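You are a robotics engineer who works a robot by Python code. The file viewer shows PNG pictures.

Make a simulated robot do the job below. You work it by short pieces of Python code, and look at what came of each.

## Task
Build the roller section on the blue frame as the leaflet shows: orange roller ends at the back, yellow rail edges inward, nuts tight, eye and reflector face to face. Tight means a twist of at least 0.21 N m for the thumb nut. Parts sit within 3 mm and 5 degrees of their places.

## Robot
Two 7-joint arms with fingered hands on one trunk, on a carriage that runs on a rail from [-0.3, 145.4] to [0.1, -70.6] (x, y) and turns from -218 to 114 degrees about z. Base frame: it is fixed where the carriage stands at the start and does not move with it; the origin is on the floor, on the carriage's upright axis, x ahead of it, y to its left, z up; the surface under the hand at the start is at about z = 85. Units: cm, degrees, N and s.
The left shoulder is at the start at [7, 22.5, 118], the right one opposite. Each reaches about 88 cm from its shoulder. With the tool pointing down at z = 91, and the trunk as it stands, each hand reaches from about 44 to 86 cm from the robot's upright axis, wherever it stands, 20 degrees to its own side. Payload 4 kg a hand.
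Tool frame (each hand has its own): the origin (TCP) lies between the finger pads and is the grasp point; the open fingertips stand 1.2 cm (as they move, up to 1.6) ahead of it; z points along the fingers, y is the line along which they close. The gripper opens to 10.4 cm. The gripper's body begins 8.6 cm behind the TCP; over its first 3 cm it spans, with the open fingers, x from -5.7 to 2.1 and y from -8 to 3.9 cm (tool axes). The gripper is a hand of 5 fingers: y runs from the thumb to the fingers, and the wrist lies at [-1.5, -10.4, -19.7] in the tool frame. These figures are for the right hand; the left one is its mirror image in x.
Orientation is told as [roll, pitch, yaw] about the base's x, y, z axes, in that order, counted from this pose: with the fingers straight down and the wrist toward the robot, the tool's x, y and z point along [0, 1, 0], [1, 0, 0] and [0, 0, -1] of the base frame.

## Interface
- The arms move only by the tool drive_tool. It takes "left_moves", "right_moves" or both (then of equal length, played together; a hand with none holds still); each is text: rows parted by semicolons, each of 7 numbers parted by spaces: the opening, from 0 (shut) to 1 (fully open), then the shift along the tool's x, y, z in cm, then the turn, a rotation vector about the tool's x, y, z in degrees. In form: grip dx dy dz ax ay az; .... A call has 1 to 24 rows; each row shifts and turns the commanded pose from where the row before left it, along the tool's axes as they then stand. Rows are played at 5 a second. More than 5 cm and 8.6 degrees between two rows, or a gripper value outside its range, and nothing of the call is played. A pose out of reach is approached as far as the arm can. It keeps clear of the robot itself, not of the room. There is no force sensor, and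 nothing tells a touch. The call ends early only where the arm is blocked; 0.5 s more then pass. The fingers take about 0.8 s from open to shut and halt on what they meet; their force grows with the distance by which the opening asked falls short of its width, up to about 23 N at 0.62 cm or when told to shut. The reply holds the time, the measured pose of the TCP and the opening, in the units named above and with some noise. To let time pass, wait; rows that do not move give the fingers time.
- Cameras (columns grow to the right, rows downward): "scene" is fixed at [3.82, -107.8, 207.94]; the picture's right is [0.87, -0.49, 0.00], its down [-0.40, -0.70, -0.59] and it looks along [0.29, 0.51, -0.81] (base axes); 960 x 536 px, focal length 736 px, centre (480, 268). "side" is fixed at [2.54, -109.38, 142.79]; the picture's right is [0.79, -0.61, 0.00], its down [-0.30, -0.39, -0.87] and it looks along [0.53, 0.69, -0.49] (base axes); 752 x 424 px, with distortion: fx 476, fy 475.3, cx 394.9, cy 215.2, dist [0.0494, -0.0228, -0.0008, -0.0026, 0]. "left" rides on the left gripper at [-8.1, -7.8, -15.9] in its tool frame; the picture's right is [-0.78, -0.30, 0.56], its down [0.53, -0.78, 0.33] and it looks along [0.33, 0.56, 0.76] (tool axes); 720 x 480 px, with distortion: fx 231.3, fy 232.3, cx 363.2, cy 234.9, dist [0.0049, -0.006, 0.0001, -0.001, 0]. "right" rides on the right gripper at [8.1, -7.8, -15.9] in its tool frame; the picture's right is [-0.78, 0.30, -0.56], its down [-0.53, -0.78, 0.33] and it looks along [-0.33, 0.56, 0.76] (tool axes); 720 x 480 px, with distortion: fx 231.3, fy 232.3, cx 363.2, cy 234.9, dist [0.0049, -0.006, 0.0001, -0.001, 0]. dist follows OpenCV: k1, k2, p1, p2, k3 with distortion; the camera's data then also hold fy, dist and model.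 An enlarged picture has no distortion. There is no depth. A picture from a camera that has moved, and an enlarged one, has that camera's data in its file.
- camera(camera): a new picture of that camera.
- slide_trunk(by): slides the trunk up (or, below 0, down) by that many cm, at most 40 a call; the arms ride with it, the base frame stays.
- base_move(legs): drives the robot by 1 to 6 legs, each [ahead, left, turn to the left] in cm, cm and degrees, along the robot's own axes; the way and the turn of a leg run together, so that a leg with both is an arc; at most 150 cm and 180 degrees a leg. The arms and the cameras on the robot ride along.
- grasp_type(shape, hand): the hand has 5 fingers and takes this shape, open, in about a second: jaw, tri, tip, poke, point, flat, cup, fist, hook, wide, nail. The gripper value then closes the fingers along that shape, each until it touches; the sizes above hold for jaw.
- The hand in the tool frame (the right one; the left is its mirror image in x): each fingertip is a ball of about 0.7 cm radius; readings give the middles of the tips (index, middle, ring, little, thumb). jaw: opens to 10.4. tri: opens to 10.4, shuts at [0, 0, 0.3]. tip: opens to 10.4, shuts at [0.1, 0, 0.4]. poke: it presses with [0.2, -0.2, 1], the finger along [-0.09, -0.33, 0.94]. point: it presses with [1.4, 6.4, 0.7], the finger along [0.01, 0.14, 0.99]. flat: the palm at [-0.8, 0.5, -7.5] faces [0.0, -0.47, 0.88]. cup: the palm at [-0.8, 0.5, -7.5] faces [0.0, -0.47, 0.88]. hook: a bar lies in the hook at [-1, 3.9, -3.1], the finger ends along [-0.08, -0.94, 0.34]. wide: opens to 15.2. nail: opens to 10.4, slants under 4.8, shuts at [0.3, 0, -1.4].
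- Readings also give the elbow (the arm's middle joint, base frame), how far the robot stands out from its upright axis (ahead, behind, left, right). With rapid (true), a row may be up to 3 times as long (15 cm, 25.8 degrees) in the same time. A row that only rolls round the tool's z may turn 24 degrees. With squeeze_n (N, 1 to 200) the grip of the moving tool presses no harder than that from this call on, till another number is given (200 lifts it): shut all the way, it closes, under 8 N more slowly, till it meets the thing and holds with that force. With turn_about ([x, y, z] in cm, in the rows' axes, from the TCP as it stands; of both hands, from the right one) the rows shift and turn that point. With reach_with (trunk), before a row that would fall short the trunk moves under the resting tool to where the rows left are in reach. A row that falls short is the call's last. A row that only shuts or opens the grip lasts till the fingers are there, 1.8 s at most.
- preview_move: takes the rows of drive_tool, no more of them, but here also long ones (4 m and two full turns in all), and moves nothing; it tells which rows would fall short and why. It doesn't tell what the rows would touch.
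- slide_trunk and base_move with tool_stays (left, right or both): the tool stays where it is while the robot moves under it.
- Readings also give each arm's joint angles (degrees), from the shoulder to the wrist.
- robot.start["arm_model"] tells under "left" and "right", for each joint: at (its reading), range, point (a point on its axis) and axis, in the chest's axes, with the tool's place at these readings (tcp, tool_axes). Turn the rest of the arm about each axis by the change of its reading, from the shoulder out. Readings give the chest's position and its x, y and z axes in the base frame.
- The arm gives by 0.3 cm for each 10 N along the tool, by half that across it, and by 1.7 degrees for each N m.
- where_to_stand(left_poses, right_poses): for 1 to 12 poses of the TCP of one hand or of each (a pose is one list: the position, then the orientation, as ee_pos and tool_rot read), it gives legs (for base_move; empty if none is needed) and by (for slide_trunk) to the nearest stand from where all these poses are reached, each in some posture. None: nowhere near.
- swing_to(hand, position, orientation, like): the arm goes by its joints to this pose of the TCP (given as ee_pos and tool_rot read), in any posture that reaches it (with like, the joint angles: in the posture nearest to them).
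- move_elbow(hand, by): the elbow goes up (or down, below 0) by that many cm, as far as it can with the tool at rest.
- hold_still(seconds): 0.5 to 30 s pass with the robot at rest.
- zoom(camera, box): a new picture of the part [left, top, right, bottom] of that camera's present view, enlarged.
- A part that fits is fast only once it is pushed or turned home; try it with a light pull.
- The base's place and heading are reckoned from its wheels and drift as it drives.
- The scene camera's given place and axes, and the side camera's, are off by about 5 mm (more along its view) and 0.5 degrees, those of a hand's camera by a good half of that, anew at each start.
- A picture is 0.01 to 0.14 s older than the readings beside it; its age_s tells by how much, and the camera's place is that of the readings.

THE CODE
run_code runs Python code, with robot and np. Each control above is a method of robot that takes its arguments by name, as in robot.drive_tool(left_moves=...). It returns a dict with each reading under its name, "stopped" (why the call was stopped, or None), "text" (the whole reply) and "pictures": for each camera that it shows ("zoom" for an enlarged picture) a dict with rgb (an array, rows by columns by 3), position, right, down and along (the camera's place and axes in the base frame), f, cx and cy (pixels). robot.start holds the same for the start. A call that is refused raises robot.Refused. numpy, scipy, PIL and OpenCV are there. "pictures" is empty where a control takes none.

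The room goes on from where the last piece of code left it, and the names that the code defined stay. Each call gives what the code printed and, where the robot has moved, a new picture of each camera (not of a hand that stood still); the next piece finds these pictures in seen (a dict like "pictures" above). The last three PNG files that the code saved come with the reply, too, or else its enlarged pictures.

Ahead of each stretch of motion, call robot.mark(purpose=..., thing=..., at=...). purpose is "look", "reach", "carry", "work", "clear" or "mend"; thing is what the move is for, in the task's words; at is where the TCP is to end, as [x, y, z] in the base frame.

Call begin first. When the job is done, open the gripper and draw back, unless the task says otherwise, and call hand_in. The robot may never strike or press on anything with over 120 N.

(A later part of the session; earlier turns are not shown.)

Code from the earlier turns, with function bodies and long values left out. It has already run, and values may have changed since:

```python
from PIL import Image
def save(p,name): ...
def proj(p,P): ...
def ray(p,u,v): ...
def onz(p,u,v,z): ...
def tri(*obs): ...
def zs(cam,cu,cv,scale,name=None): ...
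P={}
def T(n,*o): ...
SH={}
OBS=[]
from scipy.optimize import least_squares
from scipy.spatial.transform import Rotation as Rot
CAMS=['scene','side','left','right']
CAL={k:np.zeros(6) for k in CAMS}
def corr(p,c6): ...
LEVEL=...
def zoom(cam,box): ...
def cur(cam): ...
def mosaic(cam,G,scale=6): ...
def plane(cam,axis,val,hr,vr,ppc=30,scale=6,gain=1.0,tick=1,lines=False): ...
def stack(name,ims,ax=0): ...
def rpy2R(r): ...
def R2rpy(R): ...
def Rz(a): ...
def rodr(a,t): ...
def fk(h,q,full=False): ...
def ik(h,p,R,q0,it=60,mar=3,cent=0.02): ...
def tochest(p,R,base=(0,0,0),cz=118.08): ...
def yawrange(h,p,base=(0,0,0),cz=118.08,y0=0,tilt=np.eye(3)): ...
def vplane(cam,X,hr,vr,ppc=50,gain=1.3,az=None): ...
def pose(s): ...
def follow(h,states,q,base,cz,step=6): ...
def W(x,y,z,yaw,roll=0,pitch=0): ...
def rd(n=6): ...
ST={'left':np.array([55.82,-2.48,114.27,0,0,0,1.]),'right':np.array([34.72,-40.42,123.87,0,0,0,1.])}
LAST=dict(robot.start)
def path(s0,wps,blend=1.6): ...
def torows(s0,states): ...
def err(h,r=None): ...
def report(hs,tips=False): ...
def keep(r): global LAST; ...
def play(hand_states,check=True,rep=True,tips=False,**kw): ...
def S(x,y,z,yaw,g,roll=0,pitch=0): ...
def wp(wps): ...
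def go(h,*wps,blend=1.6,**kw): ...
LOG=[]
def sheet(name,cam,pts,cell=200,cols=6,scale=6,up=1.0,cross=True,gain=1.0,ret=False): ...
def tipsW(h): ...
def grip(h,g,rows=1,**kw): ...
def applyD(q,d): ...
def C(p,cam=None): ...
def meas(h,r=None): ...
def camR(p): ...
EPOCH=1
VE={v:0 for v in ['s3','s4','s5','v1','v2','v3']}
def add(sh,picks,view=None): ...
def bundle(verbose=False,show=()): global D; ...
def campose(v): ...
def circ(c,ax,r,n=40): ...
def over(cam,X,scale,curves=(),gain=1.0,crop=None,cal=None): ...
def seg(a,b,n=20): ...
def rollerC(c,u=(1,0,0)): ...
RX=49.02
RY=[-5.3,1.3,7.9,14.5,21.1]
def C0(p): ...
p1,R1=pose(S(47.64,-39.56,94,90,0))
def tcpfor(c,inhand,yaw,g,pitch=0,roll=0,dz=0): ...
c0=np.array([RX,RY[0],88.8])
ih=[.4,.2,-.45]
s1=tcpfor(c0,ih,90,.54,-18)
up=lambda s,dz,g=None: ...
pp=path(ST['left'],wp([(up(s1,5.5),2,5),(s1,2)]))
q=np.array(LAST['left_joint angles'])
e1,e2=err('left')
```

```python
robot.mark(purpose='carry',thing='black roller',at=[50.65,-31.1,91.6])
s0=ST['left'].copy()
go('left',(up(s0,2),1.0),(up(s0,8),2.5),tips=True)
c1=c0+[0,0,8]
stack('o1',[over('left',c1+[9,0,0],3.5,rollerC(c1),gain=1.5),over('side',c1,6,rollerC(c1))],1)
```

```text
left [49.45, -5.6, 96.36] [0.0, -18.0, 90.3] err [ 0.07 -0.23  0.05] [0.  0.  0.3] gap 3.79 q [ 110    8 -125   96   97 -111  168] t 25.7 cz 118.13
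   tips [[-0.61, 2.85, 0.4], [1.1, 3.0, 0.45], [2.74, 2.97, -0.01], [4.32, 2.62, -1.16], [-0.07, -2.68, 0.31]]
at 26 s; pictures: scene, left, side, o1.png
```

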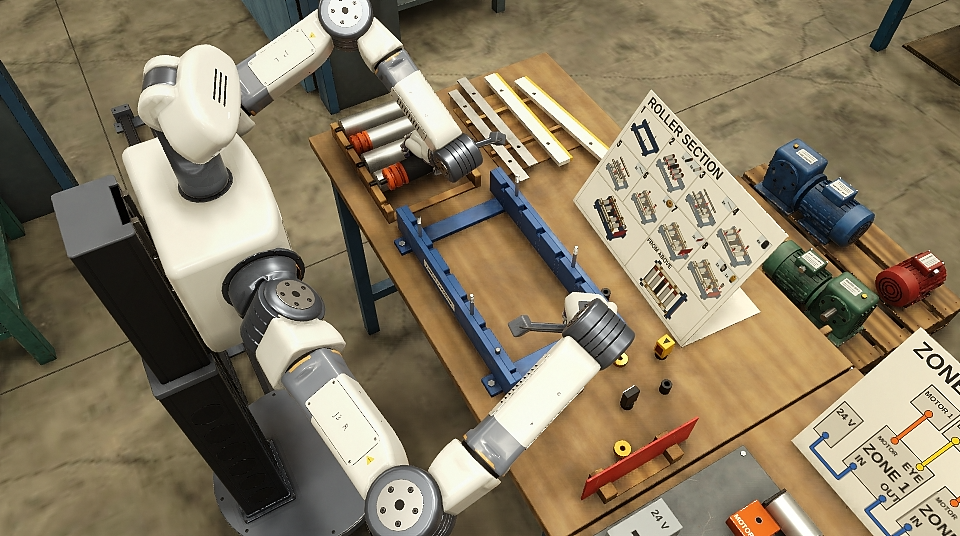

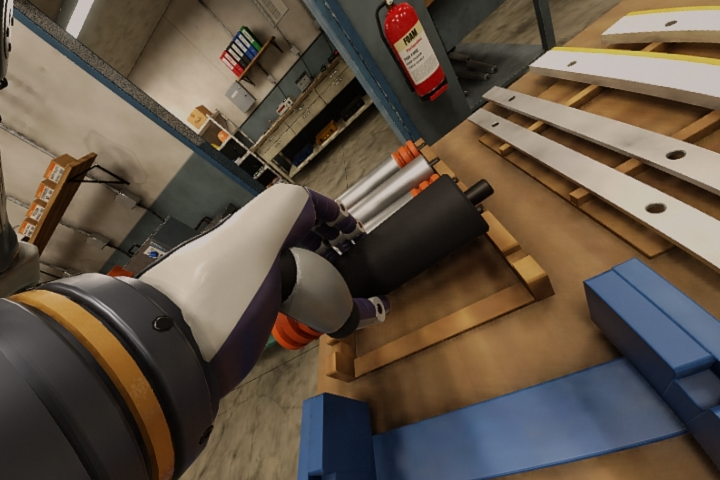

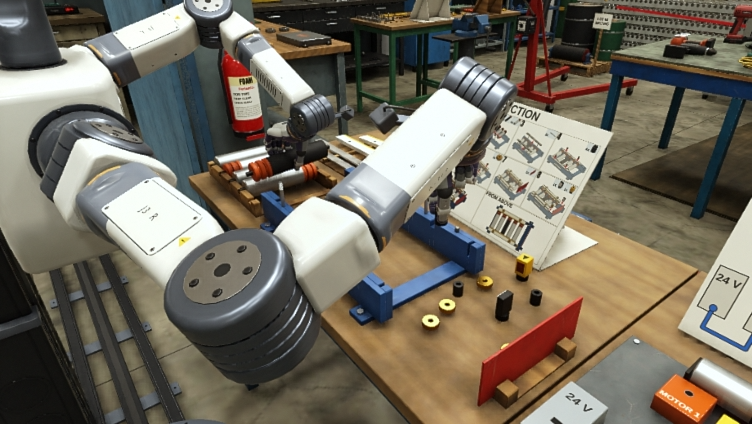

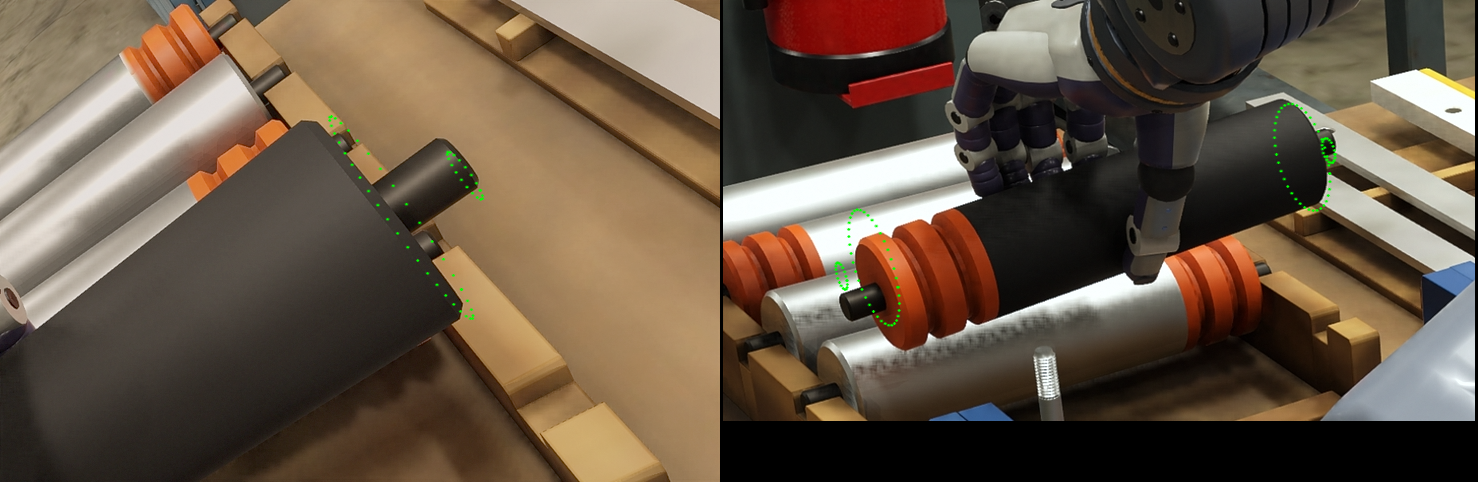

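```python
def frame():
    global FC,FA,FZ
    s=np.array([P[k] for k in('sFL','sFR','sBL','sBR')]); FC=s.mean(0); FZ=FC[2]-6.05
    v=(s[2]+s[3]-s[0]-s[1]); w=(s[0]+s[2]-s[1]-s[3]); FA=(np.degrees(np.arctan2(v[1],v[0]))+np.degrees(np.arctan2(-w[0],w[1])))/2
frame(); print(FC,FA,FZ)
def FP(dx,dy,z): return np.array([FC[0],FC[1],FZ+z])+Rz(FA)@[dx,dy,0]
def slot(i): return FP(0,(2-i)*7.18,-.75)
sh=tcpfor(slot(2),ih,-90,0,-18,dz=4.5)
go('left',(S(49.5,-7,103,55,0,0,-14),3.5,7.5),(S(sh[0],sh[1]+2,103,-80,0,0,-18),4,7.5),(sh,2.5,5),tips=True)
def rollerC(c,u=(1,0,0)):
    c=np.array(c,float);u=np.array(u,float); return [circ(c+s*u*9.75,u,2.36) for s in(-1,1)]+[circ(c+s*u*11.25,u,.5,20) for s in(-1,1)]
c1=slot(2)+[0,0,4.5]
def ends(name,cams,c1,u=np.array([1.,0,0]),cell=260,up_=1.):
    ims=[sheet(name+cm,cm,{'F':c1-u*11.25,'B':c1+u*11.25},cell=cell,ret=True,gain=1.5,up=up_*(.6 if cm=='left' else 1)) for cm in cams]
    off=0
    for cm,im in zip(cams,ims):
        for zz in SH[name+cm]['cells'].values(): zz['cx']+=off
        off+=im.shape[1]+3
    stack(name,ims,1)
ends('e',['left','right','scene'],c1)
```

```text
[ 51.03  -31.058  98.749] 0.2140737729218003 92.69858060519606
left [50.72, -30.98, 95.92] [0.1, -18.0, -89.8] err [ 0.12  0.04 -0.04] [ 0.  -0.1  0.2] gap 3.78 q [ 115   12 -136   94   28   23   73] t 33.6 cz 118.0
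   tips [[-0.61, 2.85, 0.4], [1.1, 3.0, 0.45], [2.86, 3.06, 0.05], [4.34, 2.45, -1.22], [0.04, -2.69, 0.28]]
at 34 s; pictures: scene, left, side, e.png
```

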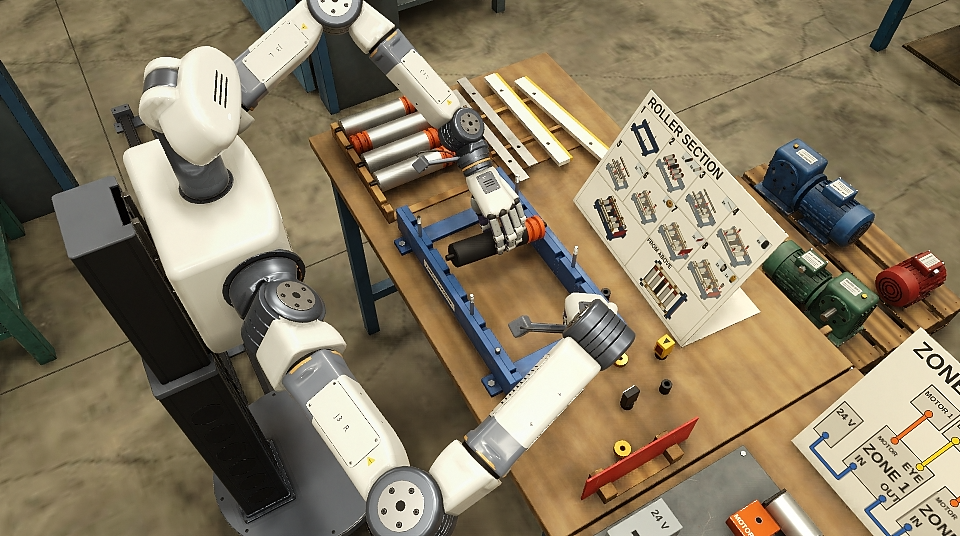

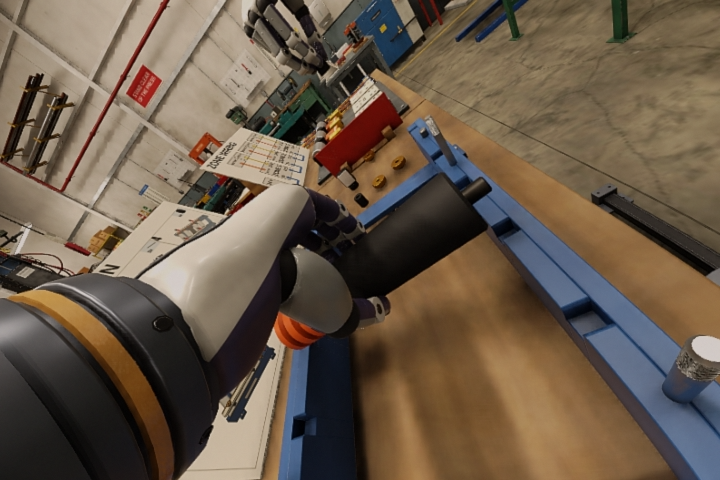

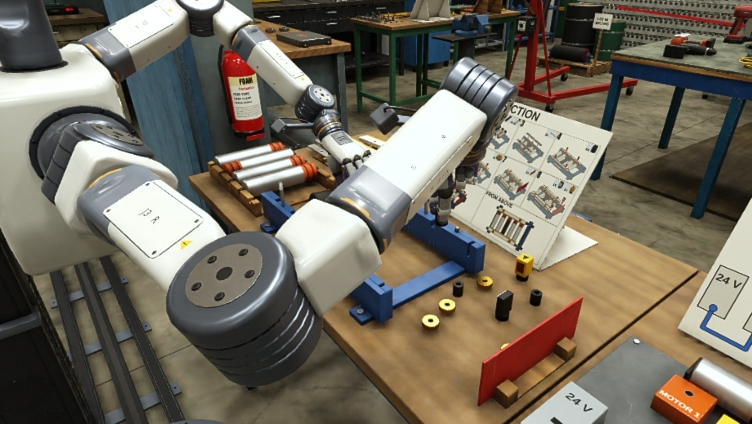

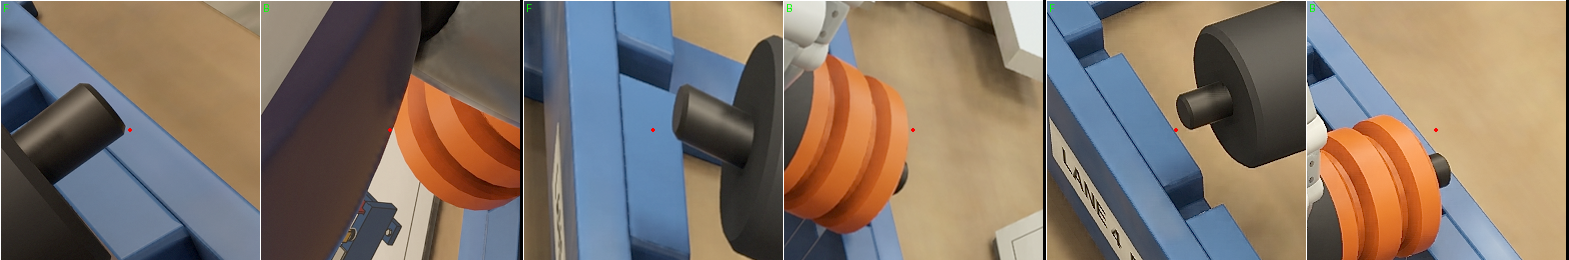

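```python
def fit2(name,picks,Lg,A0,B0,prior=2.0):
    """picks: list of (cam,'F'/'B',u,v)"""
    cams=[(C(SH[name+cm]['cells'][k]),k,u,v) for cm,k,u,v in picks]
    def res(x,raw=False):
        X={'F':x[:3],'B':x[3:]}; r=np.concatenate([proj(c_,X[k])-[u,v] for c_,k,u,v in cams])
        if raw: return r
        return np.concatenate([r/2,[(np.linalg.norm(x[:3]-x[3:])-Lg)/.05],(x-np.r_[A0,B0])/prior])
    s=least_squares(res,np.r_[A0,B0]); sd=np.sqrt(np.diag(np.linalg.inv(s.jac.T@s.jac)))
    print('F',s.x[:3].round(2),'B',s.x[3:].round(2),'sd',sd.round(2),'res',res(s.x,True).round(0),'len %.2f'%np.linalg.norm(s.x[:3]-s.x[3:]))
    return s.x[:3],s.x[3:]
ux=np.array([1.,0,0])
A,B=fit2('e',[('left','F',105,106),('right','F',682,112),('scene','F',1187,112),('scene','B',1439,171),('right','B',897,177)],22.4,c1-11.2*ux,c1+11.2*ux)
print(c1); u=(B-A)/np.linalg.norm(B-A); cc=(A+B)/2; print(cc,u)
stack('o1',[over('left',cc-7*ux,3,rollerC(cc,u),gain=1.5,crop=(500,400)),over('right',cc,3,rollerC(cc,u),gain=1.3,crop=(620,400)),over('scene',cc,6,rollerC(cc,u),crop=(700,400))],1)
```

```text
F [ 40.09 -31.13  97.22] B [ 62.35 -31.63  94.93] sd [0.02 0.04 0.03 0.05 0.09 0.1 ] res [ -8.   4. -10.  -2.  -2.   1.   4.  -1.  -4.  -1.] len 22.38
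[ 51.03  -31.058  96.449]
[ 51.221 -31.379  96.075] [ 0.995 -0.022 -0.102]
at 34 s; pictures: o1.png
```

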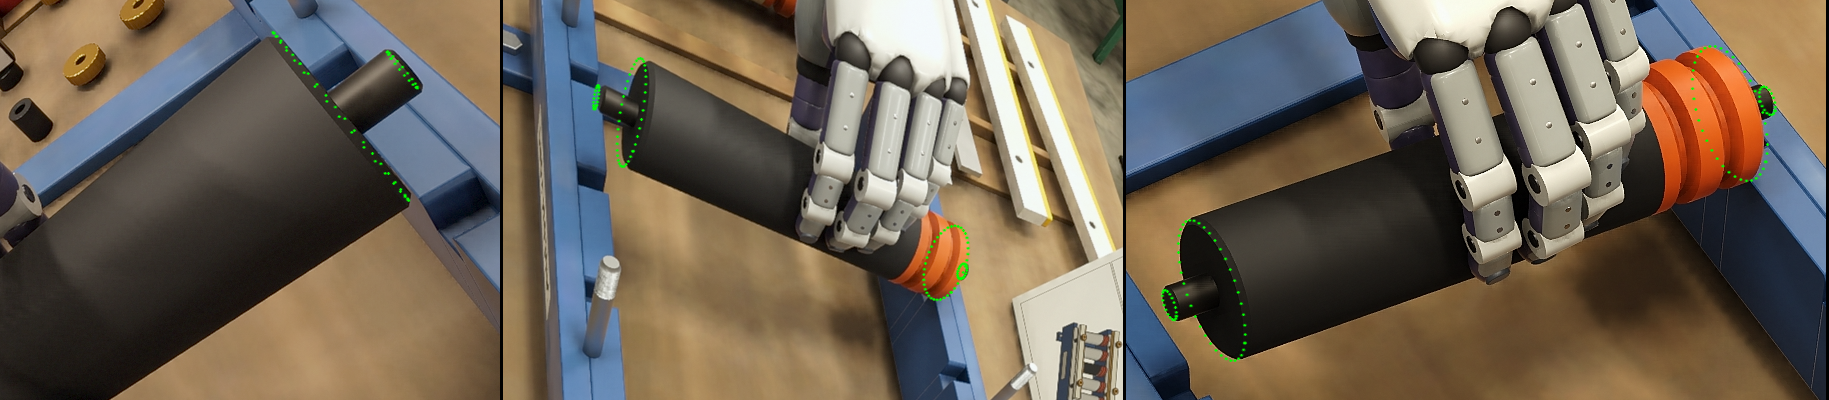

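```python
p=C(cur('right')); v4=campose('v4'); print(p['position']-v4['position'],np.degrees(Rot.from_matrix(camR(p)@camR(v4).T).as_rotvec()))
a1=sheet('v7','right',['sFR','sBL','sBR','pF','boltFL','boltFR'],ret=True)
a2=sheet('v8','left',['sFL','sFR','pF','n1','n2','plF','plB'],ret=True,cols=7)
Image.fromarray(a1).save('v7.png'); Image.fromarray(a2).save('v8.png')
```

```text
[ 0.275 -0.207 -0.034] [-0.    -0.006 -0.011]
at 34 s; pictures: v7.png, v8.png
```

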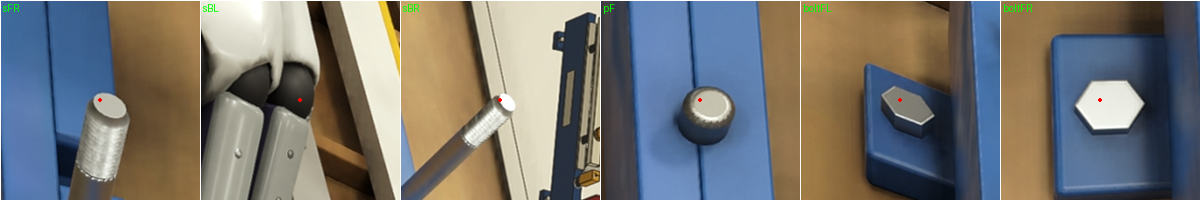

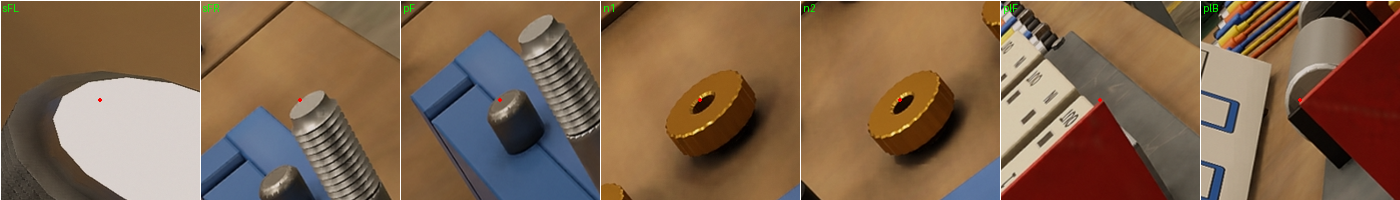

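```python
for r,st in LOG: print(r['time'],r['right_ee_pos'],r['right_tool_rot'],r['robot x, y, heading'],r['chest position'],r['right_finger_gap'])
print(cur('right')['position'],[o[1]['position'] for o in OBS if o[0]=='v4'][0])
```

```text
0.9 [34.73, -40.47, 123.85] [0.1, 0.0, 0.0] [-0.11, -0.07, -0.1] [0.06, -0.12, 118.08] 10.22
4.2 [47.64, -39.51, 94.2] [0.1, -0.2, 90.0] [-0.11, -0.07, -0.1] [0.05, 0.11, 117.87] 4.01
5.7 [47.51, -39.59, 87.05] [0.1, -0.1, 89.9] [-0.11, -0.07, -0.1] [0.05, 0.11, 117.87] 3.5
7.3 [47.52, -39.58, 87.09] [0.1, -0.1, 89.9] [-0.11, -0.07, -0.1] [0.06, 0.1, 117.87] 1.3
9.6 [46.04, -41.94, 108.16] [-0.1, -0.2, 54.8] [-0.11, -0.07, -0.1] [0.05, 0.01, 118.0] 1.11
11.9 [46.01, -63.32, 108.17] [0.0, 0.1, 54.9] [-0.06, -21.67, 0.0] [0.04, -21.24, 118.13] 1.11
15.1 [46.01, -63.41, 108.04] [0.0, 0.0, 54.9] [-0.06, -21.68, 0.0] [0.08, -21.54, 118.17] 1.11
16.4 [46.0, -63.41, 108.06] [0.0, 0.0, 54.9] [-0.06, -21.69, 0.0] [0.04, -21.56, 118.13] 1.11
17.7 [45.99, -63.41, 108.08] [0.0, 0.0, 54.9] [-0.06, -21.68, 0.0] [0.03, -21.56, 118.12] 1.11
19.4 [46.04, -63.36, 108.08] [0.0, 0.0, 54.9] [-0.06, -21.68, 0.0] [0.08, -21.51, 118.13] 1.11
21.7 [46.04, -63.36, 108.08] [0.0, 0.0, 54.9] [-0.06, -21.68, 0.0] [0.08, -21.56, 118.08] 1.11
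23.2 [45.94, -63.29, 108.04] [0.0, 0.0, 54.9] [-0.06, -21.68, 0.0] [0.09, -21.54, 118.08] 1.13
25.7 [46.15, -63.25, 108.13] [0.0, 0.1, 54.9] [-0.06, -21.68, 0.0] [0.21, -21.5, 118.13] 1.13
29.5 [46.15, -63.27, 108.1] [0.0, 0.1, 54.9] [-0.06, -21.68, 0.0] [0.2, -21.53, 118.31] 1.04
33.6 [46.16, -63.3, 108.09] [0.1, 0.1, 54.9] [-0.06, -21.68, 0.0] [0.27, -21.45, 118.0] 1.12
[ 35.09 -65.27 124.06] [ 34.81 -65.09 124.07]
at 34 s; pictures: none, as the robot has not moved
```

```python
def orth(R): U,s,vt=np.linalg.svd(R); return U@vt
Mr=orth(np.array([[-0.777,0.295,-0.556],[-0.534,-0.777,0.334],[-0.334,0.556,0.761]]).T)
Ml=orth(np.array([[-0.777,-0.295,0.556],[0.534,-0.777,0.334],[0.334,0.556,0.761]]).T)
MOUNT={'right':(np.array([8.13,-7.83,-15.93]),Mr),'left':(np.array([-8.13,-7.83,-15.93]),Ml)}
def setpose(z,s):
    p,R=pose(s); t,M=MOUNT[z['cam']]; z.setdefault('rep',(np.array(z['position']),camR(z)))
    z['position']=p+R@t; z['right'],z['down'],z['along']=(R@M).T; return z
def zoom(cam,box):
    z=dict(robot.zoom(camera=cam,box=list(map(float,box)))['pictures']['zoom']); z['cam']=cam
    return setpose(z,ST[cam]) if cam in ST else z
def cur(cam):
    z=dict(robot.camera(camera=cam)['pictures'][cam]); z['cam']=cam
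    return setpose(z,ST[cam]) if cam in ST else z
def C(p,cam=None): return corr(p,CAL[cam or p['cam']])
VS={'s3':S(34.72,-40.42,123.87,0,1),'s5':S(34.72,-40.42,123.87,0,1),'s4':S(55.82,-2.48,114.27,0,1),'v1':S(47.64,-39.56,94,90,0),'v2':S(47.48,-39.58,87.05,90,0),'v3':S(46,-42,108,55,0),'v4':S(46,-63.34,108,55,0),'v5':S(55.82,-23.82,114.27,0,1),'v6':S(49.52,-5.38,93.5,90,0)}
OBS=[(('s3' if v=='s5' else v),(setpose(dict(p),VS[v]) if v in VS else p),n,u,w) for v,p,n,u,w in OBS]
def add(sh,picks,view=None):
    cells=SH[sh]['cells']; VE[view or sh]=EPOCH
    for k,v in picks.items():
        ck=v[2] if len(v)>2 else k
        OBS.append((view or sh,dict(cells[ck]),k,v[0],v[1]))
for zz in SH['v8']['cells'].values(): setpose(zz,ST['left'])
add('v8',dict(sFR=(308,102),pF=(508,100),n1=(705,102),n2=(905,102),plF=(1102,102)))
VIEWC={}
def bundle(verbose=False,show=()):
    names=sorted({o[2] for o in OBS}); views=sorted({o[0] for o in OBS if o[1]['cam'] in ST}); ne=EPOCH
    x0=np.concatenate([CAL[k] for k in CAMS]+[P[n] for n in names]+[VIEWC.get(v,np.zeros(6)) for v in views]+[np.zeros(3*ne+3)])
    ni={n:i for i,n in enumerate(names)}; vi={v:i for i,v in enumerate(views)}; o1=24+3*len(names); o2=o1+6*len(views); o3=o2+3*ne
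    Rs=np.array([orth(camR(o[1])) for o in OBS]);ps=np.array([o[1]['position'] for o in OBS],float); ci=np.array([CAMS.index(o[1]['cam']) for o in OBS]); pi=np.array([ni[o[2]] for o in OBS])
    ei=np.array([VE.get(o[0],0) if o[1]['cam'] in ST else 0 for o in OBS]); isl=(ci==2)[:,None]
    vv=np.array([vi.get(o[0],len(views)) for o in OBS]); fs=np.array([o[1]['f'] for o in OBS]); uv=np.array([[o[3]-o[1]['cx'],o[4]-o[1]['cy']] for o in OBS])
    def res(x,raw=False):
        cs=x[:24].reshape(4,6); X=x[24:o1].reshape(-1,3); V_=np.vstack([x[o1:o2].reshape(-1,6),np.zeros(6)]); Dd=np.vstack([np.zeros(3),x[o2:o3].reshape(-1,3)]); Ol=x[o3:]
        c=cs[ci]+V_[vv]; d=Dd[ei]; Y=X[pi].copy(); Y[:,:2]-=d[:,:2]; a=np.radians(d[:,2])
        Y=np.stack([np.cos(a)*Y[:,0]+np.sin(a)*Y[:,1],-np.sin(a)*Y[:,0]+np.cos(a)*Y[:,1],Y[:,2]],1)-isl*Ol
        dl=np.einsum('nij,ni->nj',Rs,Y-ps)-c[:,:3]
        dl=Rot.from_rotvec(-np.radians(c[:,3:])).apply(dl)
        r=(dl[:,:2]/dl[:,2:]*fs[:,None]-uv)
        if raw: return r
        out=[r.ravel()/1.2,cs[0]/[.5,.5,1,.5,.5,.5],cs[1]/[.5,.5,1,.5,.5,.5],cs[2]/[.25,.25,.3,.3,.3,.3],cs[3]/[.25,.25,.3,.3,.3,.3],(V_[:-1]/[.04,.04,.04,.08,.08,.08]).ravel(),(Dd/[.3,.4,.3]).ravel(),Ol/.08]
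        for g in LEVEL:
            zz=np.array([X[ni[n],2] for n in g if n in ni])
            if len(zz)>1: out.append((zz-zz.mean())/.02)
        return np.concatenate(out)
    s=least_squares(res,x0,loss='soft_l1',f_scale=2); x=s.x
    for i,k in enumerate(CAMS): CAL[k]=x[6*i:6*i+6].copy()
    for n,i in ni.items(): P[n]=x[24+3*i:27+3*i].copy()
    for v,i in vi.items(): VIEWC[v]=x[o1+6*i:o1+6*i+6].copy()
    Dd=np.vstack([np.zeros(3),x[o2:o3].reshape(-1,3)]); Ol=x[o3:]
    for j,o in enumerate(OBS):
        p=o[1]
        if p['cam'] in ST:
            if p['cam']=='left': p['position']=p['position']+Ol
            p.update(applyD(p,Dd[ei[j]]))
    ST['left'][:3]+=Ol
    for h in ST: ST[h][:3]=Rz(Dd[-1][2])@ST[h][:3]+[Dd[-1][0],Dd[-1][1],0]; ST[h][5]+=Dd[-1][2]
    r=res(x,True); print('rms px %.2f'%np.sqrt((r**2).mean()),'worst',[(OBS[i][0],OBS[i][2],r[i].round(1)) for i in np.argsort(-np.linalg.norm(r,axis=1))[:3]],'dD',Dd[-1],'Ol',Ol)
    print({k:CAL[k].round(2) for k in CAMS[2:]}); frame(); print('frame',FC,'%.2f'%FA)
    for n in (names if verbose else show): print(n,P[n])
D=np.zeros(3)
bundle(show=['sFL','sFR','sBL','sBR','b1a','b1b','n4']); print({k:v.round(2) for k,v in VIEWC.items()}); print(ST)
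```

```text
rms px 0.62 worst [('v8', 'pF', array([-1.7,  1.5])), ('v1', 'sFL', array([ 0.2, -2.1])), ('v3', 'sFR', array([-1.8, -0.6]))] dD [-0.011  0.01   0.018] Ol [ 0.046 -0.069 -0.012]
{'left': array([-0.12,  0.28,  0.13, -0.29, -0.16,  0.21]), 'right': array([ 0.01,  0.1 , -0.22, -0.03,  0.09, -0.04])}
frame [ 51.029 -30.973  98.705] 0.08
sFL [ 39.605 -20.18   98.695]
sFR [ 39.642 -41.797  98.717]
sBL [ 62.418 -20.161  98.709]
sBR [ 62.451 -41.756  98.697]
b1a [69.168 -6.34  87.473]
b1b [69.142 15.283 87.472]
n4 [ 50.966 -75.845  86.633]
{'s3': array([ 0.  ,  0.02,  0.03, -0.06, -0.08, -0.1 ]), 's4': array([ 0.  ,  0.01, -0.01,  0.  ,  0.06,  0.03]), 'v1': array([-0.01, -0.02, -0.02,  0.15, -0.  ,  0.05]), 'v2': array([ 0.04,  0.06,  0.05, -0.  ,  0.02,  0.03]), 'v3': array([-0.02, -0.03, -0.03,  0.02,  0.12,  0.07]), 'v4': array([-0.01, -0.02, -0.03, -0.09, -0.04, -0.06]), 'v5': array([ 0.02, -0.02, -0.01,  0.09,  0.09,  0.  ]), 'v6': array([-0.01, -0.01,  0.01, -0.06, -0.03, -0.04]), 'v8': array([-0.02,  0.02,  0.01, -0.05, -0.15,  0.02])}
{'left': array([ 50.675, -31.05 ,  95.947,   0.   , -18.   , -89.982,   0.   ]), 'right': array([ 46.01 , -63.316, 108.   ,   0.   ,   0.   ,  55.018,   0.   ])}
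at 34 s; pictures: none, as the robot has not moved
```

```python
for cm in('left','right'):
    for zz in SH['e'+cm]['cells'].values(): setpose(zz,ST[cm])
A,B=fit2('e',[('left','F',107,105),('right','F',682,112),('scene','F',1187,112),('scene','B',1439,171),('right','B',897,177)],22.4,c1-11.2*ux,c1+11.2*ux)
def state(p,R,g,ref):
    e=R2rpy(R); e[2]+=360*round((ref[5]-e[2])/360); return np.array([*p,*e,g])
def align(h,cc,u,cd,ud):
    u=np.array(u)/np.linalg.norm(u); ud=np.array(ud)/np.linalg.norm(ud); ax=np.cross(u,ud); s=np.linalg.norm(ax)
    dR=Rot.from_rotvec(ax/max(s,1e-12)*np.arctan2(s,u@ud)).as_matrix(); p,R=pose(ST[h])
    return state(np.array(cd)+dR@(p-np.array(cc)),dR@R,ST[h][6],ST[h])
UX=lambda: Rz(FA)@[1.,0,0]
sT=align('left',(A+B)/2,B-A,slot(2),UX()); print(sT)
go('left',(up(sT,3.6),1,3))
c1=slot(2)+[0,0,3.6]; ends('e',['left','right','scene'],c1)
```

```text
F [ 39.98 -31.    97.38] B [ 62.22 -31.46  94.96] sd [0.02 0.04 0.03 0.05 0.09 0.1 ] res [-2.  0. -2.  2. -5. -2. -0. -3. -0.  3.] len 22.37
[ 50.625 -30.802  91.638   6.541 -17.952 -90.74    0.   ]
left [50.79, -30.82, 95.27] [6.5, -18.2, -90.5] err [ 0.16 -0.02  0.03] [-0.2  0.   0.2] gap 3.78 q [ 113   15 -133   98   26   14   68] t 34.7 cz 118.0
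at 35 s; pictures: scene, left, side, e.png
```

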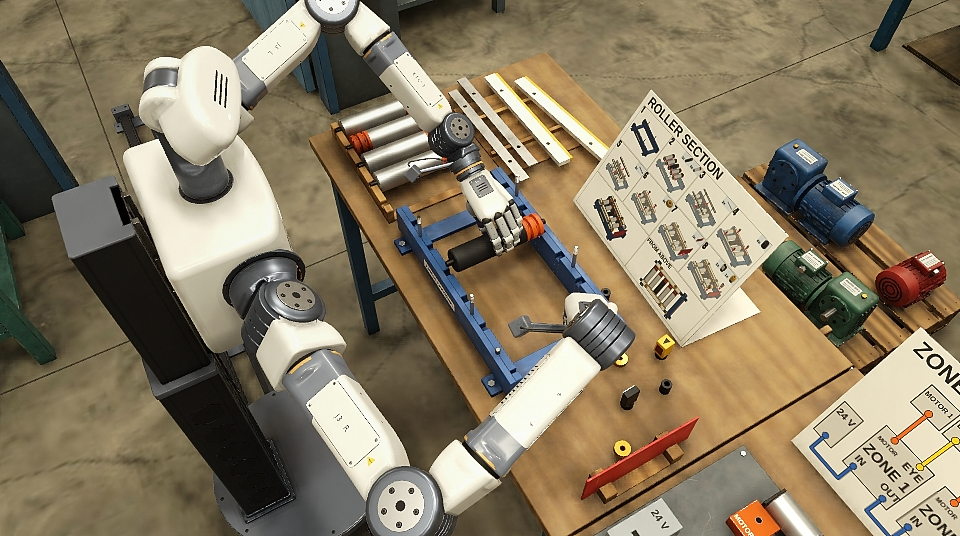

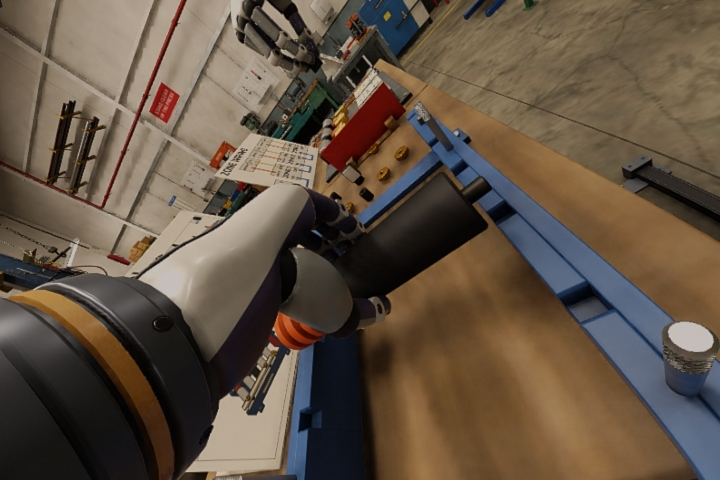

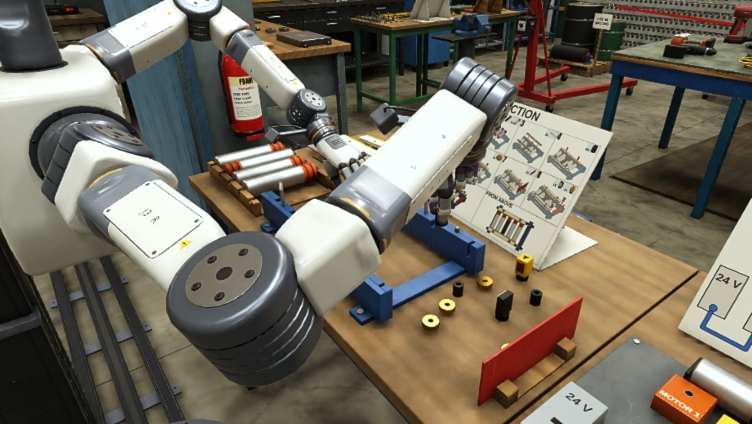

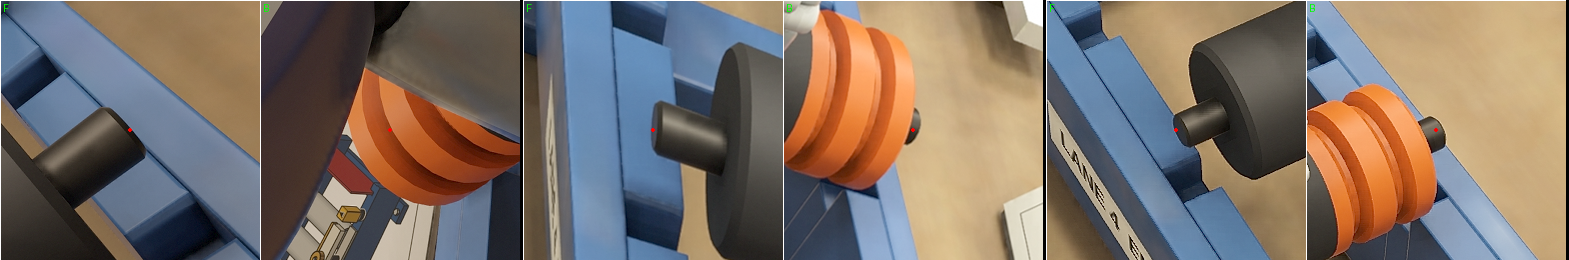

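```python
A,B=fit2('e',[('left','F',127,128),('right','F',659,127),('scene','F',1182,131),('scene','B',1435,133),('right','B',910,126)],22.3,c1-11.2*ux,c1+11.2*ux)
sT=align('left',(A+B)/2,B-A,slot(2),UX()); print(sT-ST['left'])
go('left',(up(sT,3),1,3),(up(sT,1.3),1.0),(up(sT,-.05),.6))
c1=slot(2); ends('e',['left','right','scene'],c1)
```

```text
F [ 39.83 -31.    95.58] B [ 62.12 -31.04  95.6 ] sd [0.02 0.04 0.03 0.05 0.1  0.1 ] res [-3.  1. -3.  2. -4. -2. -2. -2.  1.  2.] len 22.29
[ 0.05   0.046 -3.685 -0.049 -0.001  0.197  0.   ]
left [50.83, -30.78, 91.77] [6.6, -18.2, -90.6] err [ 0.15 -0.02  0.27] [-0.2 -0.1 -0. ] gap 3.74 q [ 107   16 -132   96   25   12   64] t 36.4 cz 118.01
at 36 s; pictures: scene, left, side, e.png
```

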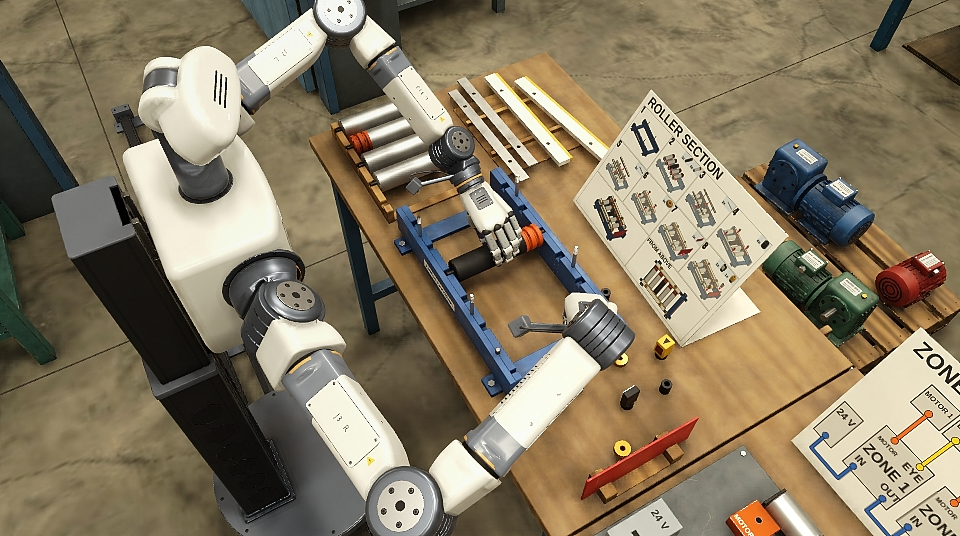

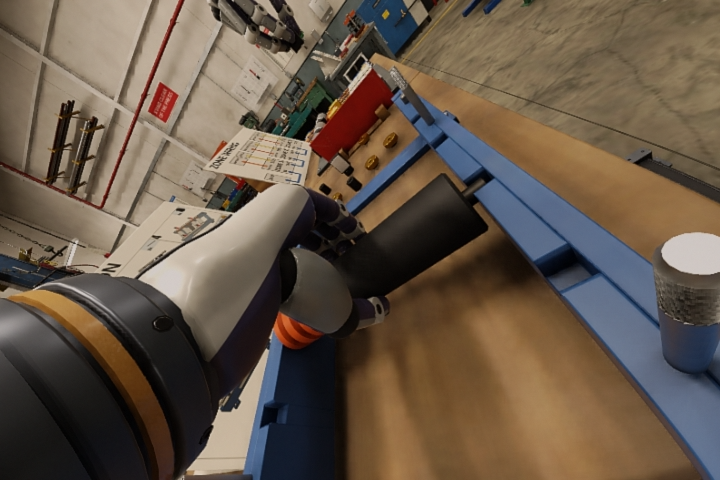

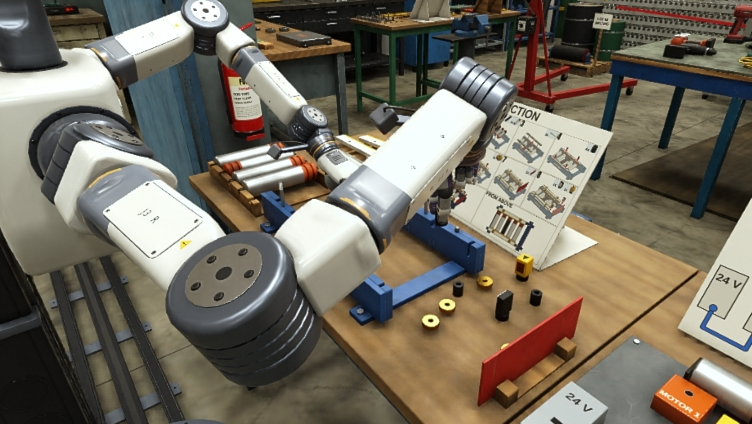

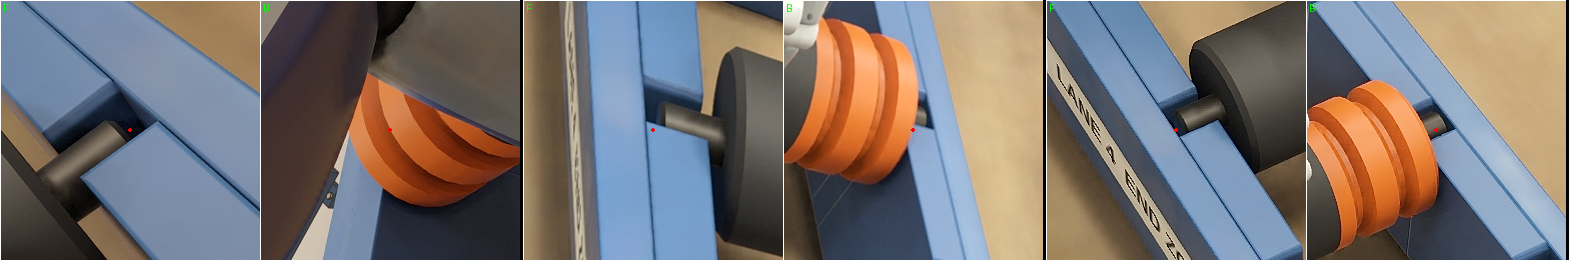

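```python
def slot(i): return FP(0,(2-i)*7.19,-.6)
RX=49.05; RY=[-5.25,1.36,7.97,14.58,21.19]; RZ=88.74
robot.mark(purpose='clear',thing='black roller',at=list(up(ST['left'],6)[:3]))
grip('left',.56,rep=False)
s0=ST['left'].copy()
c0=np.array([RX,RY[1],RZ]); ih=[.4,-.2,-.45]; s1=tcpfor(c0,ih,-90,.54,18)
robot.mark(purpose='reach',thing='silver roller',at=list(s1[:3]))
go('left',(up(s0,4),2),(up(s0,7),3),(S(s1[0],s1[1]-3,98,-90,.54,0,18),4.5,6),(up(s1,5.5),3),(s1,1.8),tips=True)
e1,e2=err('left')
if abs(e1).max()<.3: grip('left',0,tips=True)
```

```text
left [48.76, 1.17, 88.43] [0.1, 17.8, -90.2] err [ 0.11 -0.14  0.18] [-0.2 -0.1 -0.2] gap 5.65 q [ 112   46 -134  103  -63   47  128] t 42.1 cz 118.25
   tips [[-0.59, 3.42, 0.45], [1.09, 3.58, 0.41], [2.76, 3.58, 0.06], [4.13, 3.76, -1.16], [-0.07, -3.7, 0.41]]
left [48.78, 1.17, 88.41] [-0.1, 17.7, -90.3] err [ 0.13 -0.14  0.16] [-0.3  0.1 -0.3] gap 3.74 q [ 112   46 -134  103  -63   47  127] t 43.6 cz 118.24
   tips [[-0.61, 2.66, 0.43], [1.09, 2.7, 0.4], [2.69, 2.74, -0.03], [4.31, 2.41, -1.16], [0.0, -2.98, 0.33]]
at 44 s; pictures: scene, left, side
```

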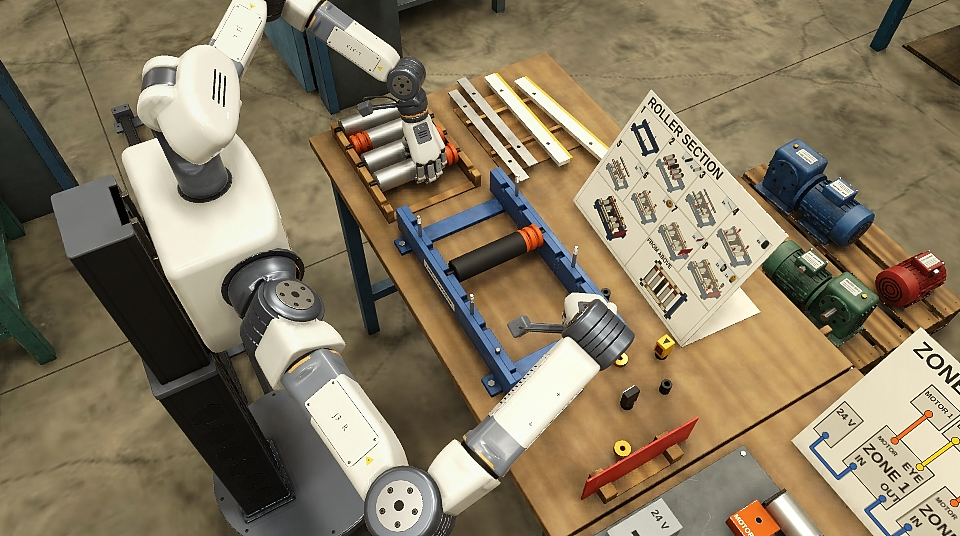

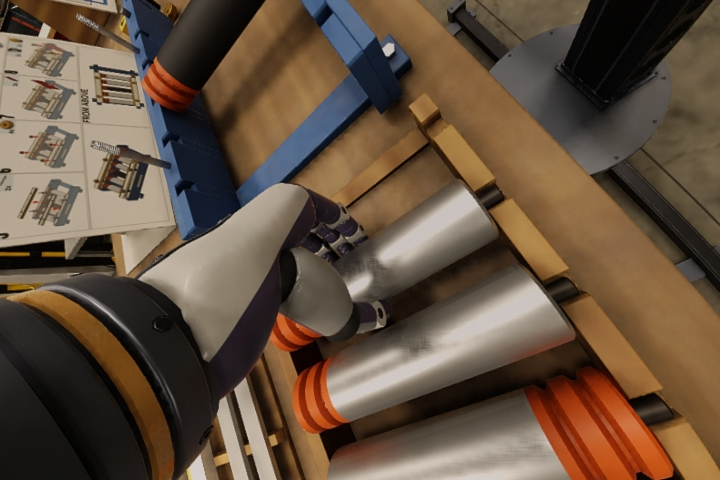

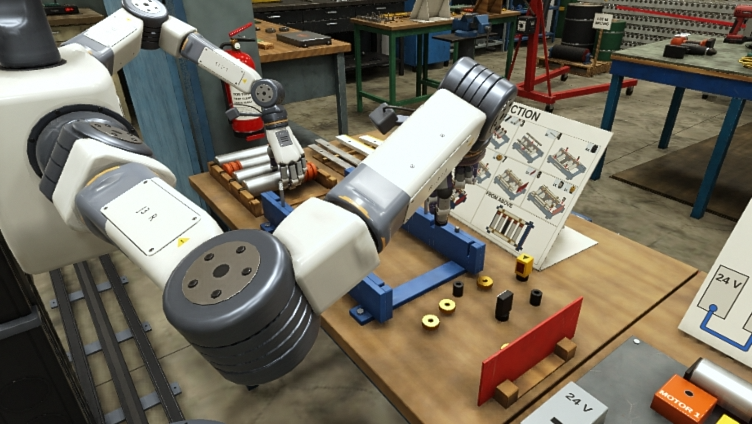

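```python
def carry_roller(i,pitch,ih,roll=0,dyaw=0):
    s0=ST['left'].copy(); sh=tcpfor(slot(i),ih,-90+dyaw,0,pitch,roll,dz=4.2)
    robot.mark(purpose='carry',thing='silver roller',at=list(up(sh,-4.2)[:3]))
    a=up(s0,13.5); a[1]-=3; b=up(sh,5.8); b[1]+=1
    return [(up(s0,2),1.2),(up(s0,8),3.5),(a,4),(b,4.5),(sh,2.5)],slot(i)+[0,0,4.2]
w,c1=carry_roller(3,18,ih); go('left',*w,tips=True); ends('e',['left','right','scene'],c1)
```

```text
left [50.66, -38.34, 96.07] [-0.1, 17.8, -90.1] err [ 0.02 -0.13  0.31] [-0.2  0.1 -0.1] gap 3.64 q [  98   -7 -103   67  -70   62  159] t 47.5 cz 118.16
   tips [[-0.61, 2.66, 0.43], [1.0, 2.73, 0.4], [2.74, 2.7, -0.06], [4.25, 2.25, -1.21], [0.05, -2.87, 0.37]]
at 48 s; pictures: scene, left, side, e.png
```

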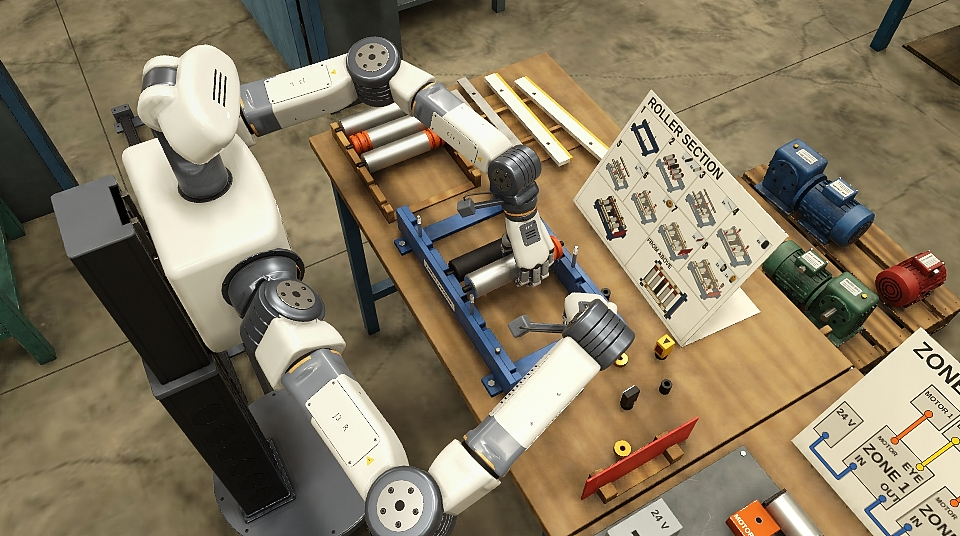

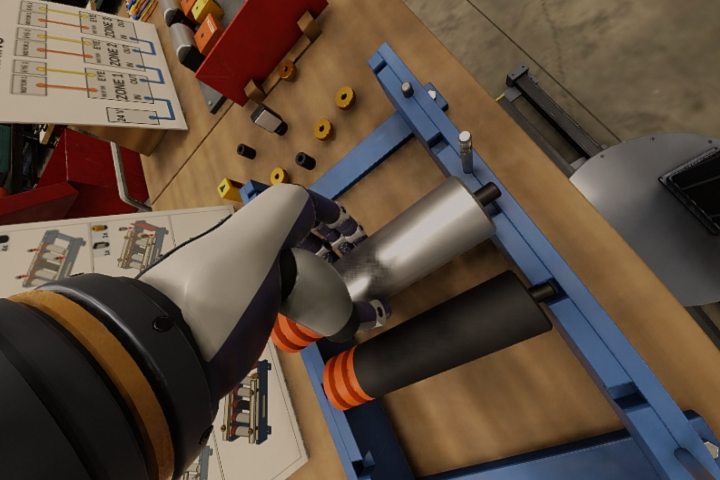

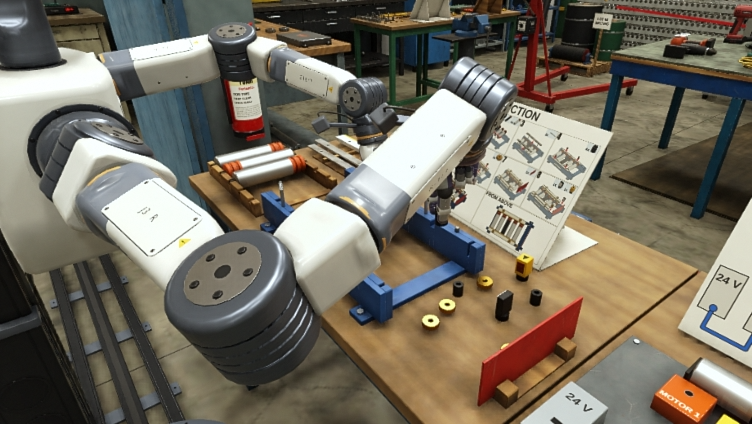

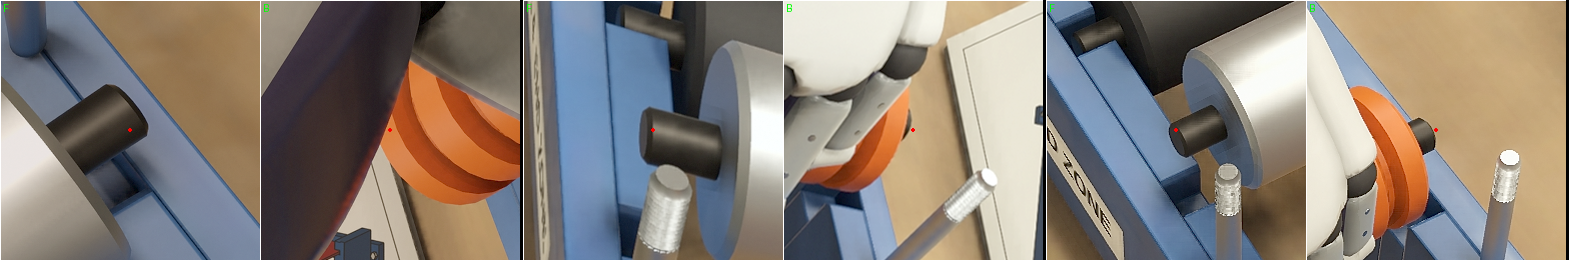

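```python
def put_roller(i,picks):
    A,B=fit2('e',picks,22.3,c1-11.2*ux,c1+11.2*ux)
    sT=align('left',(A+B)/2,B-A,slot(i),UX()); print('corr',sT-ST['left'])
    go('left',(up(sT,3.4),.8,3),(up(sT,1.3),1.1),(up(sT,0),.6))
    ends('e',['left','right','scene'],slot(i),cell=200)
put_roller(3,[('left','F',130,107),('right','F',646,134),('scene','F',1178,140),('scene','B',1425,133),('right','B',903,122)])
```

```text
F [ 39.6  -38.51  96.4 ] B [ 61.89 -38.06  96.31] sd [0.02 0.03 0.05 0.05 0.08 0.1 ] res [-1. -0. -1.  1. -2. -2. -1. -1.  0.  2.] len 22.29
corr [ 0.301  0.123 -4.298  0.237  0.002 -0.984  0.   ]
left [51.08, -38.28, 91.69] [0.3, 17.9, -90.8] err [ 0.14 -0.19  0.22] [-0.1 -0.1  0.2] gap 3.64 q [ 89  -6 -95  65 -82  67 159] t 49.4 cz 117.56
at 49 s; pictures: scene, left, side, e.png
```

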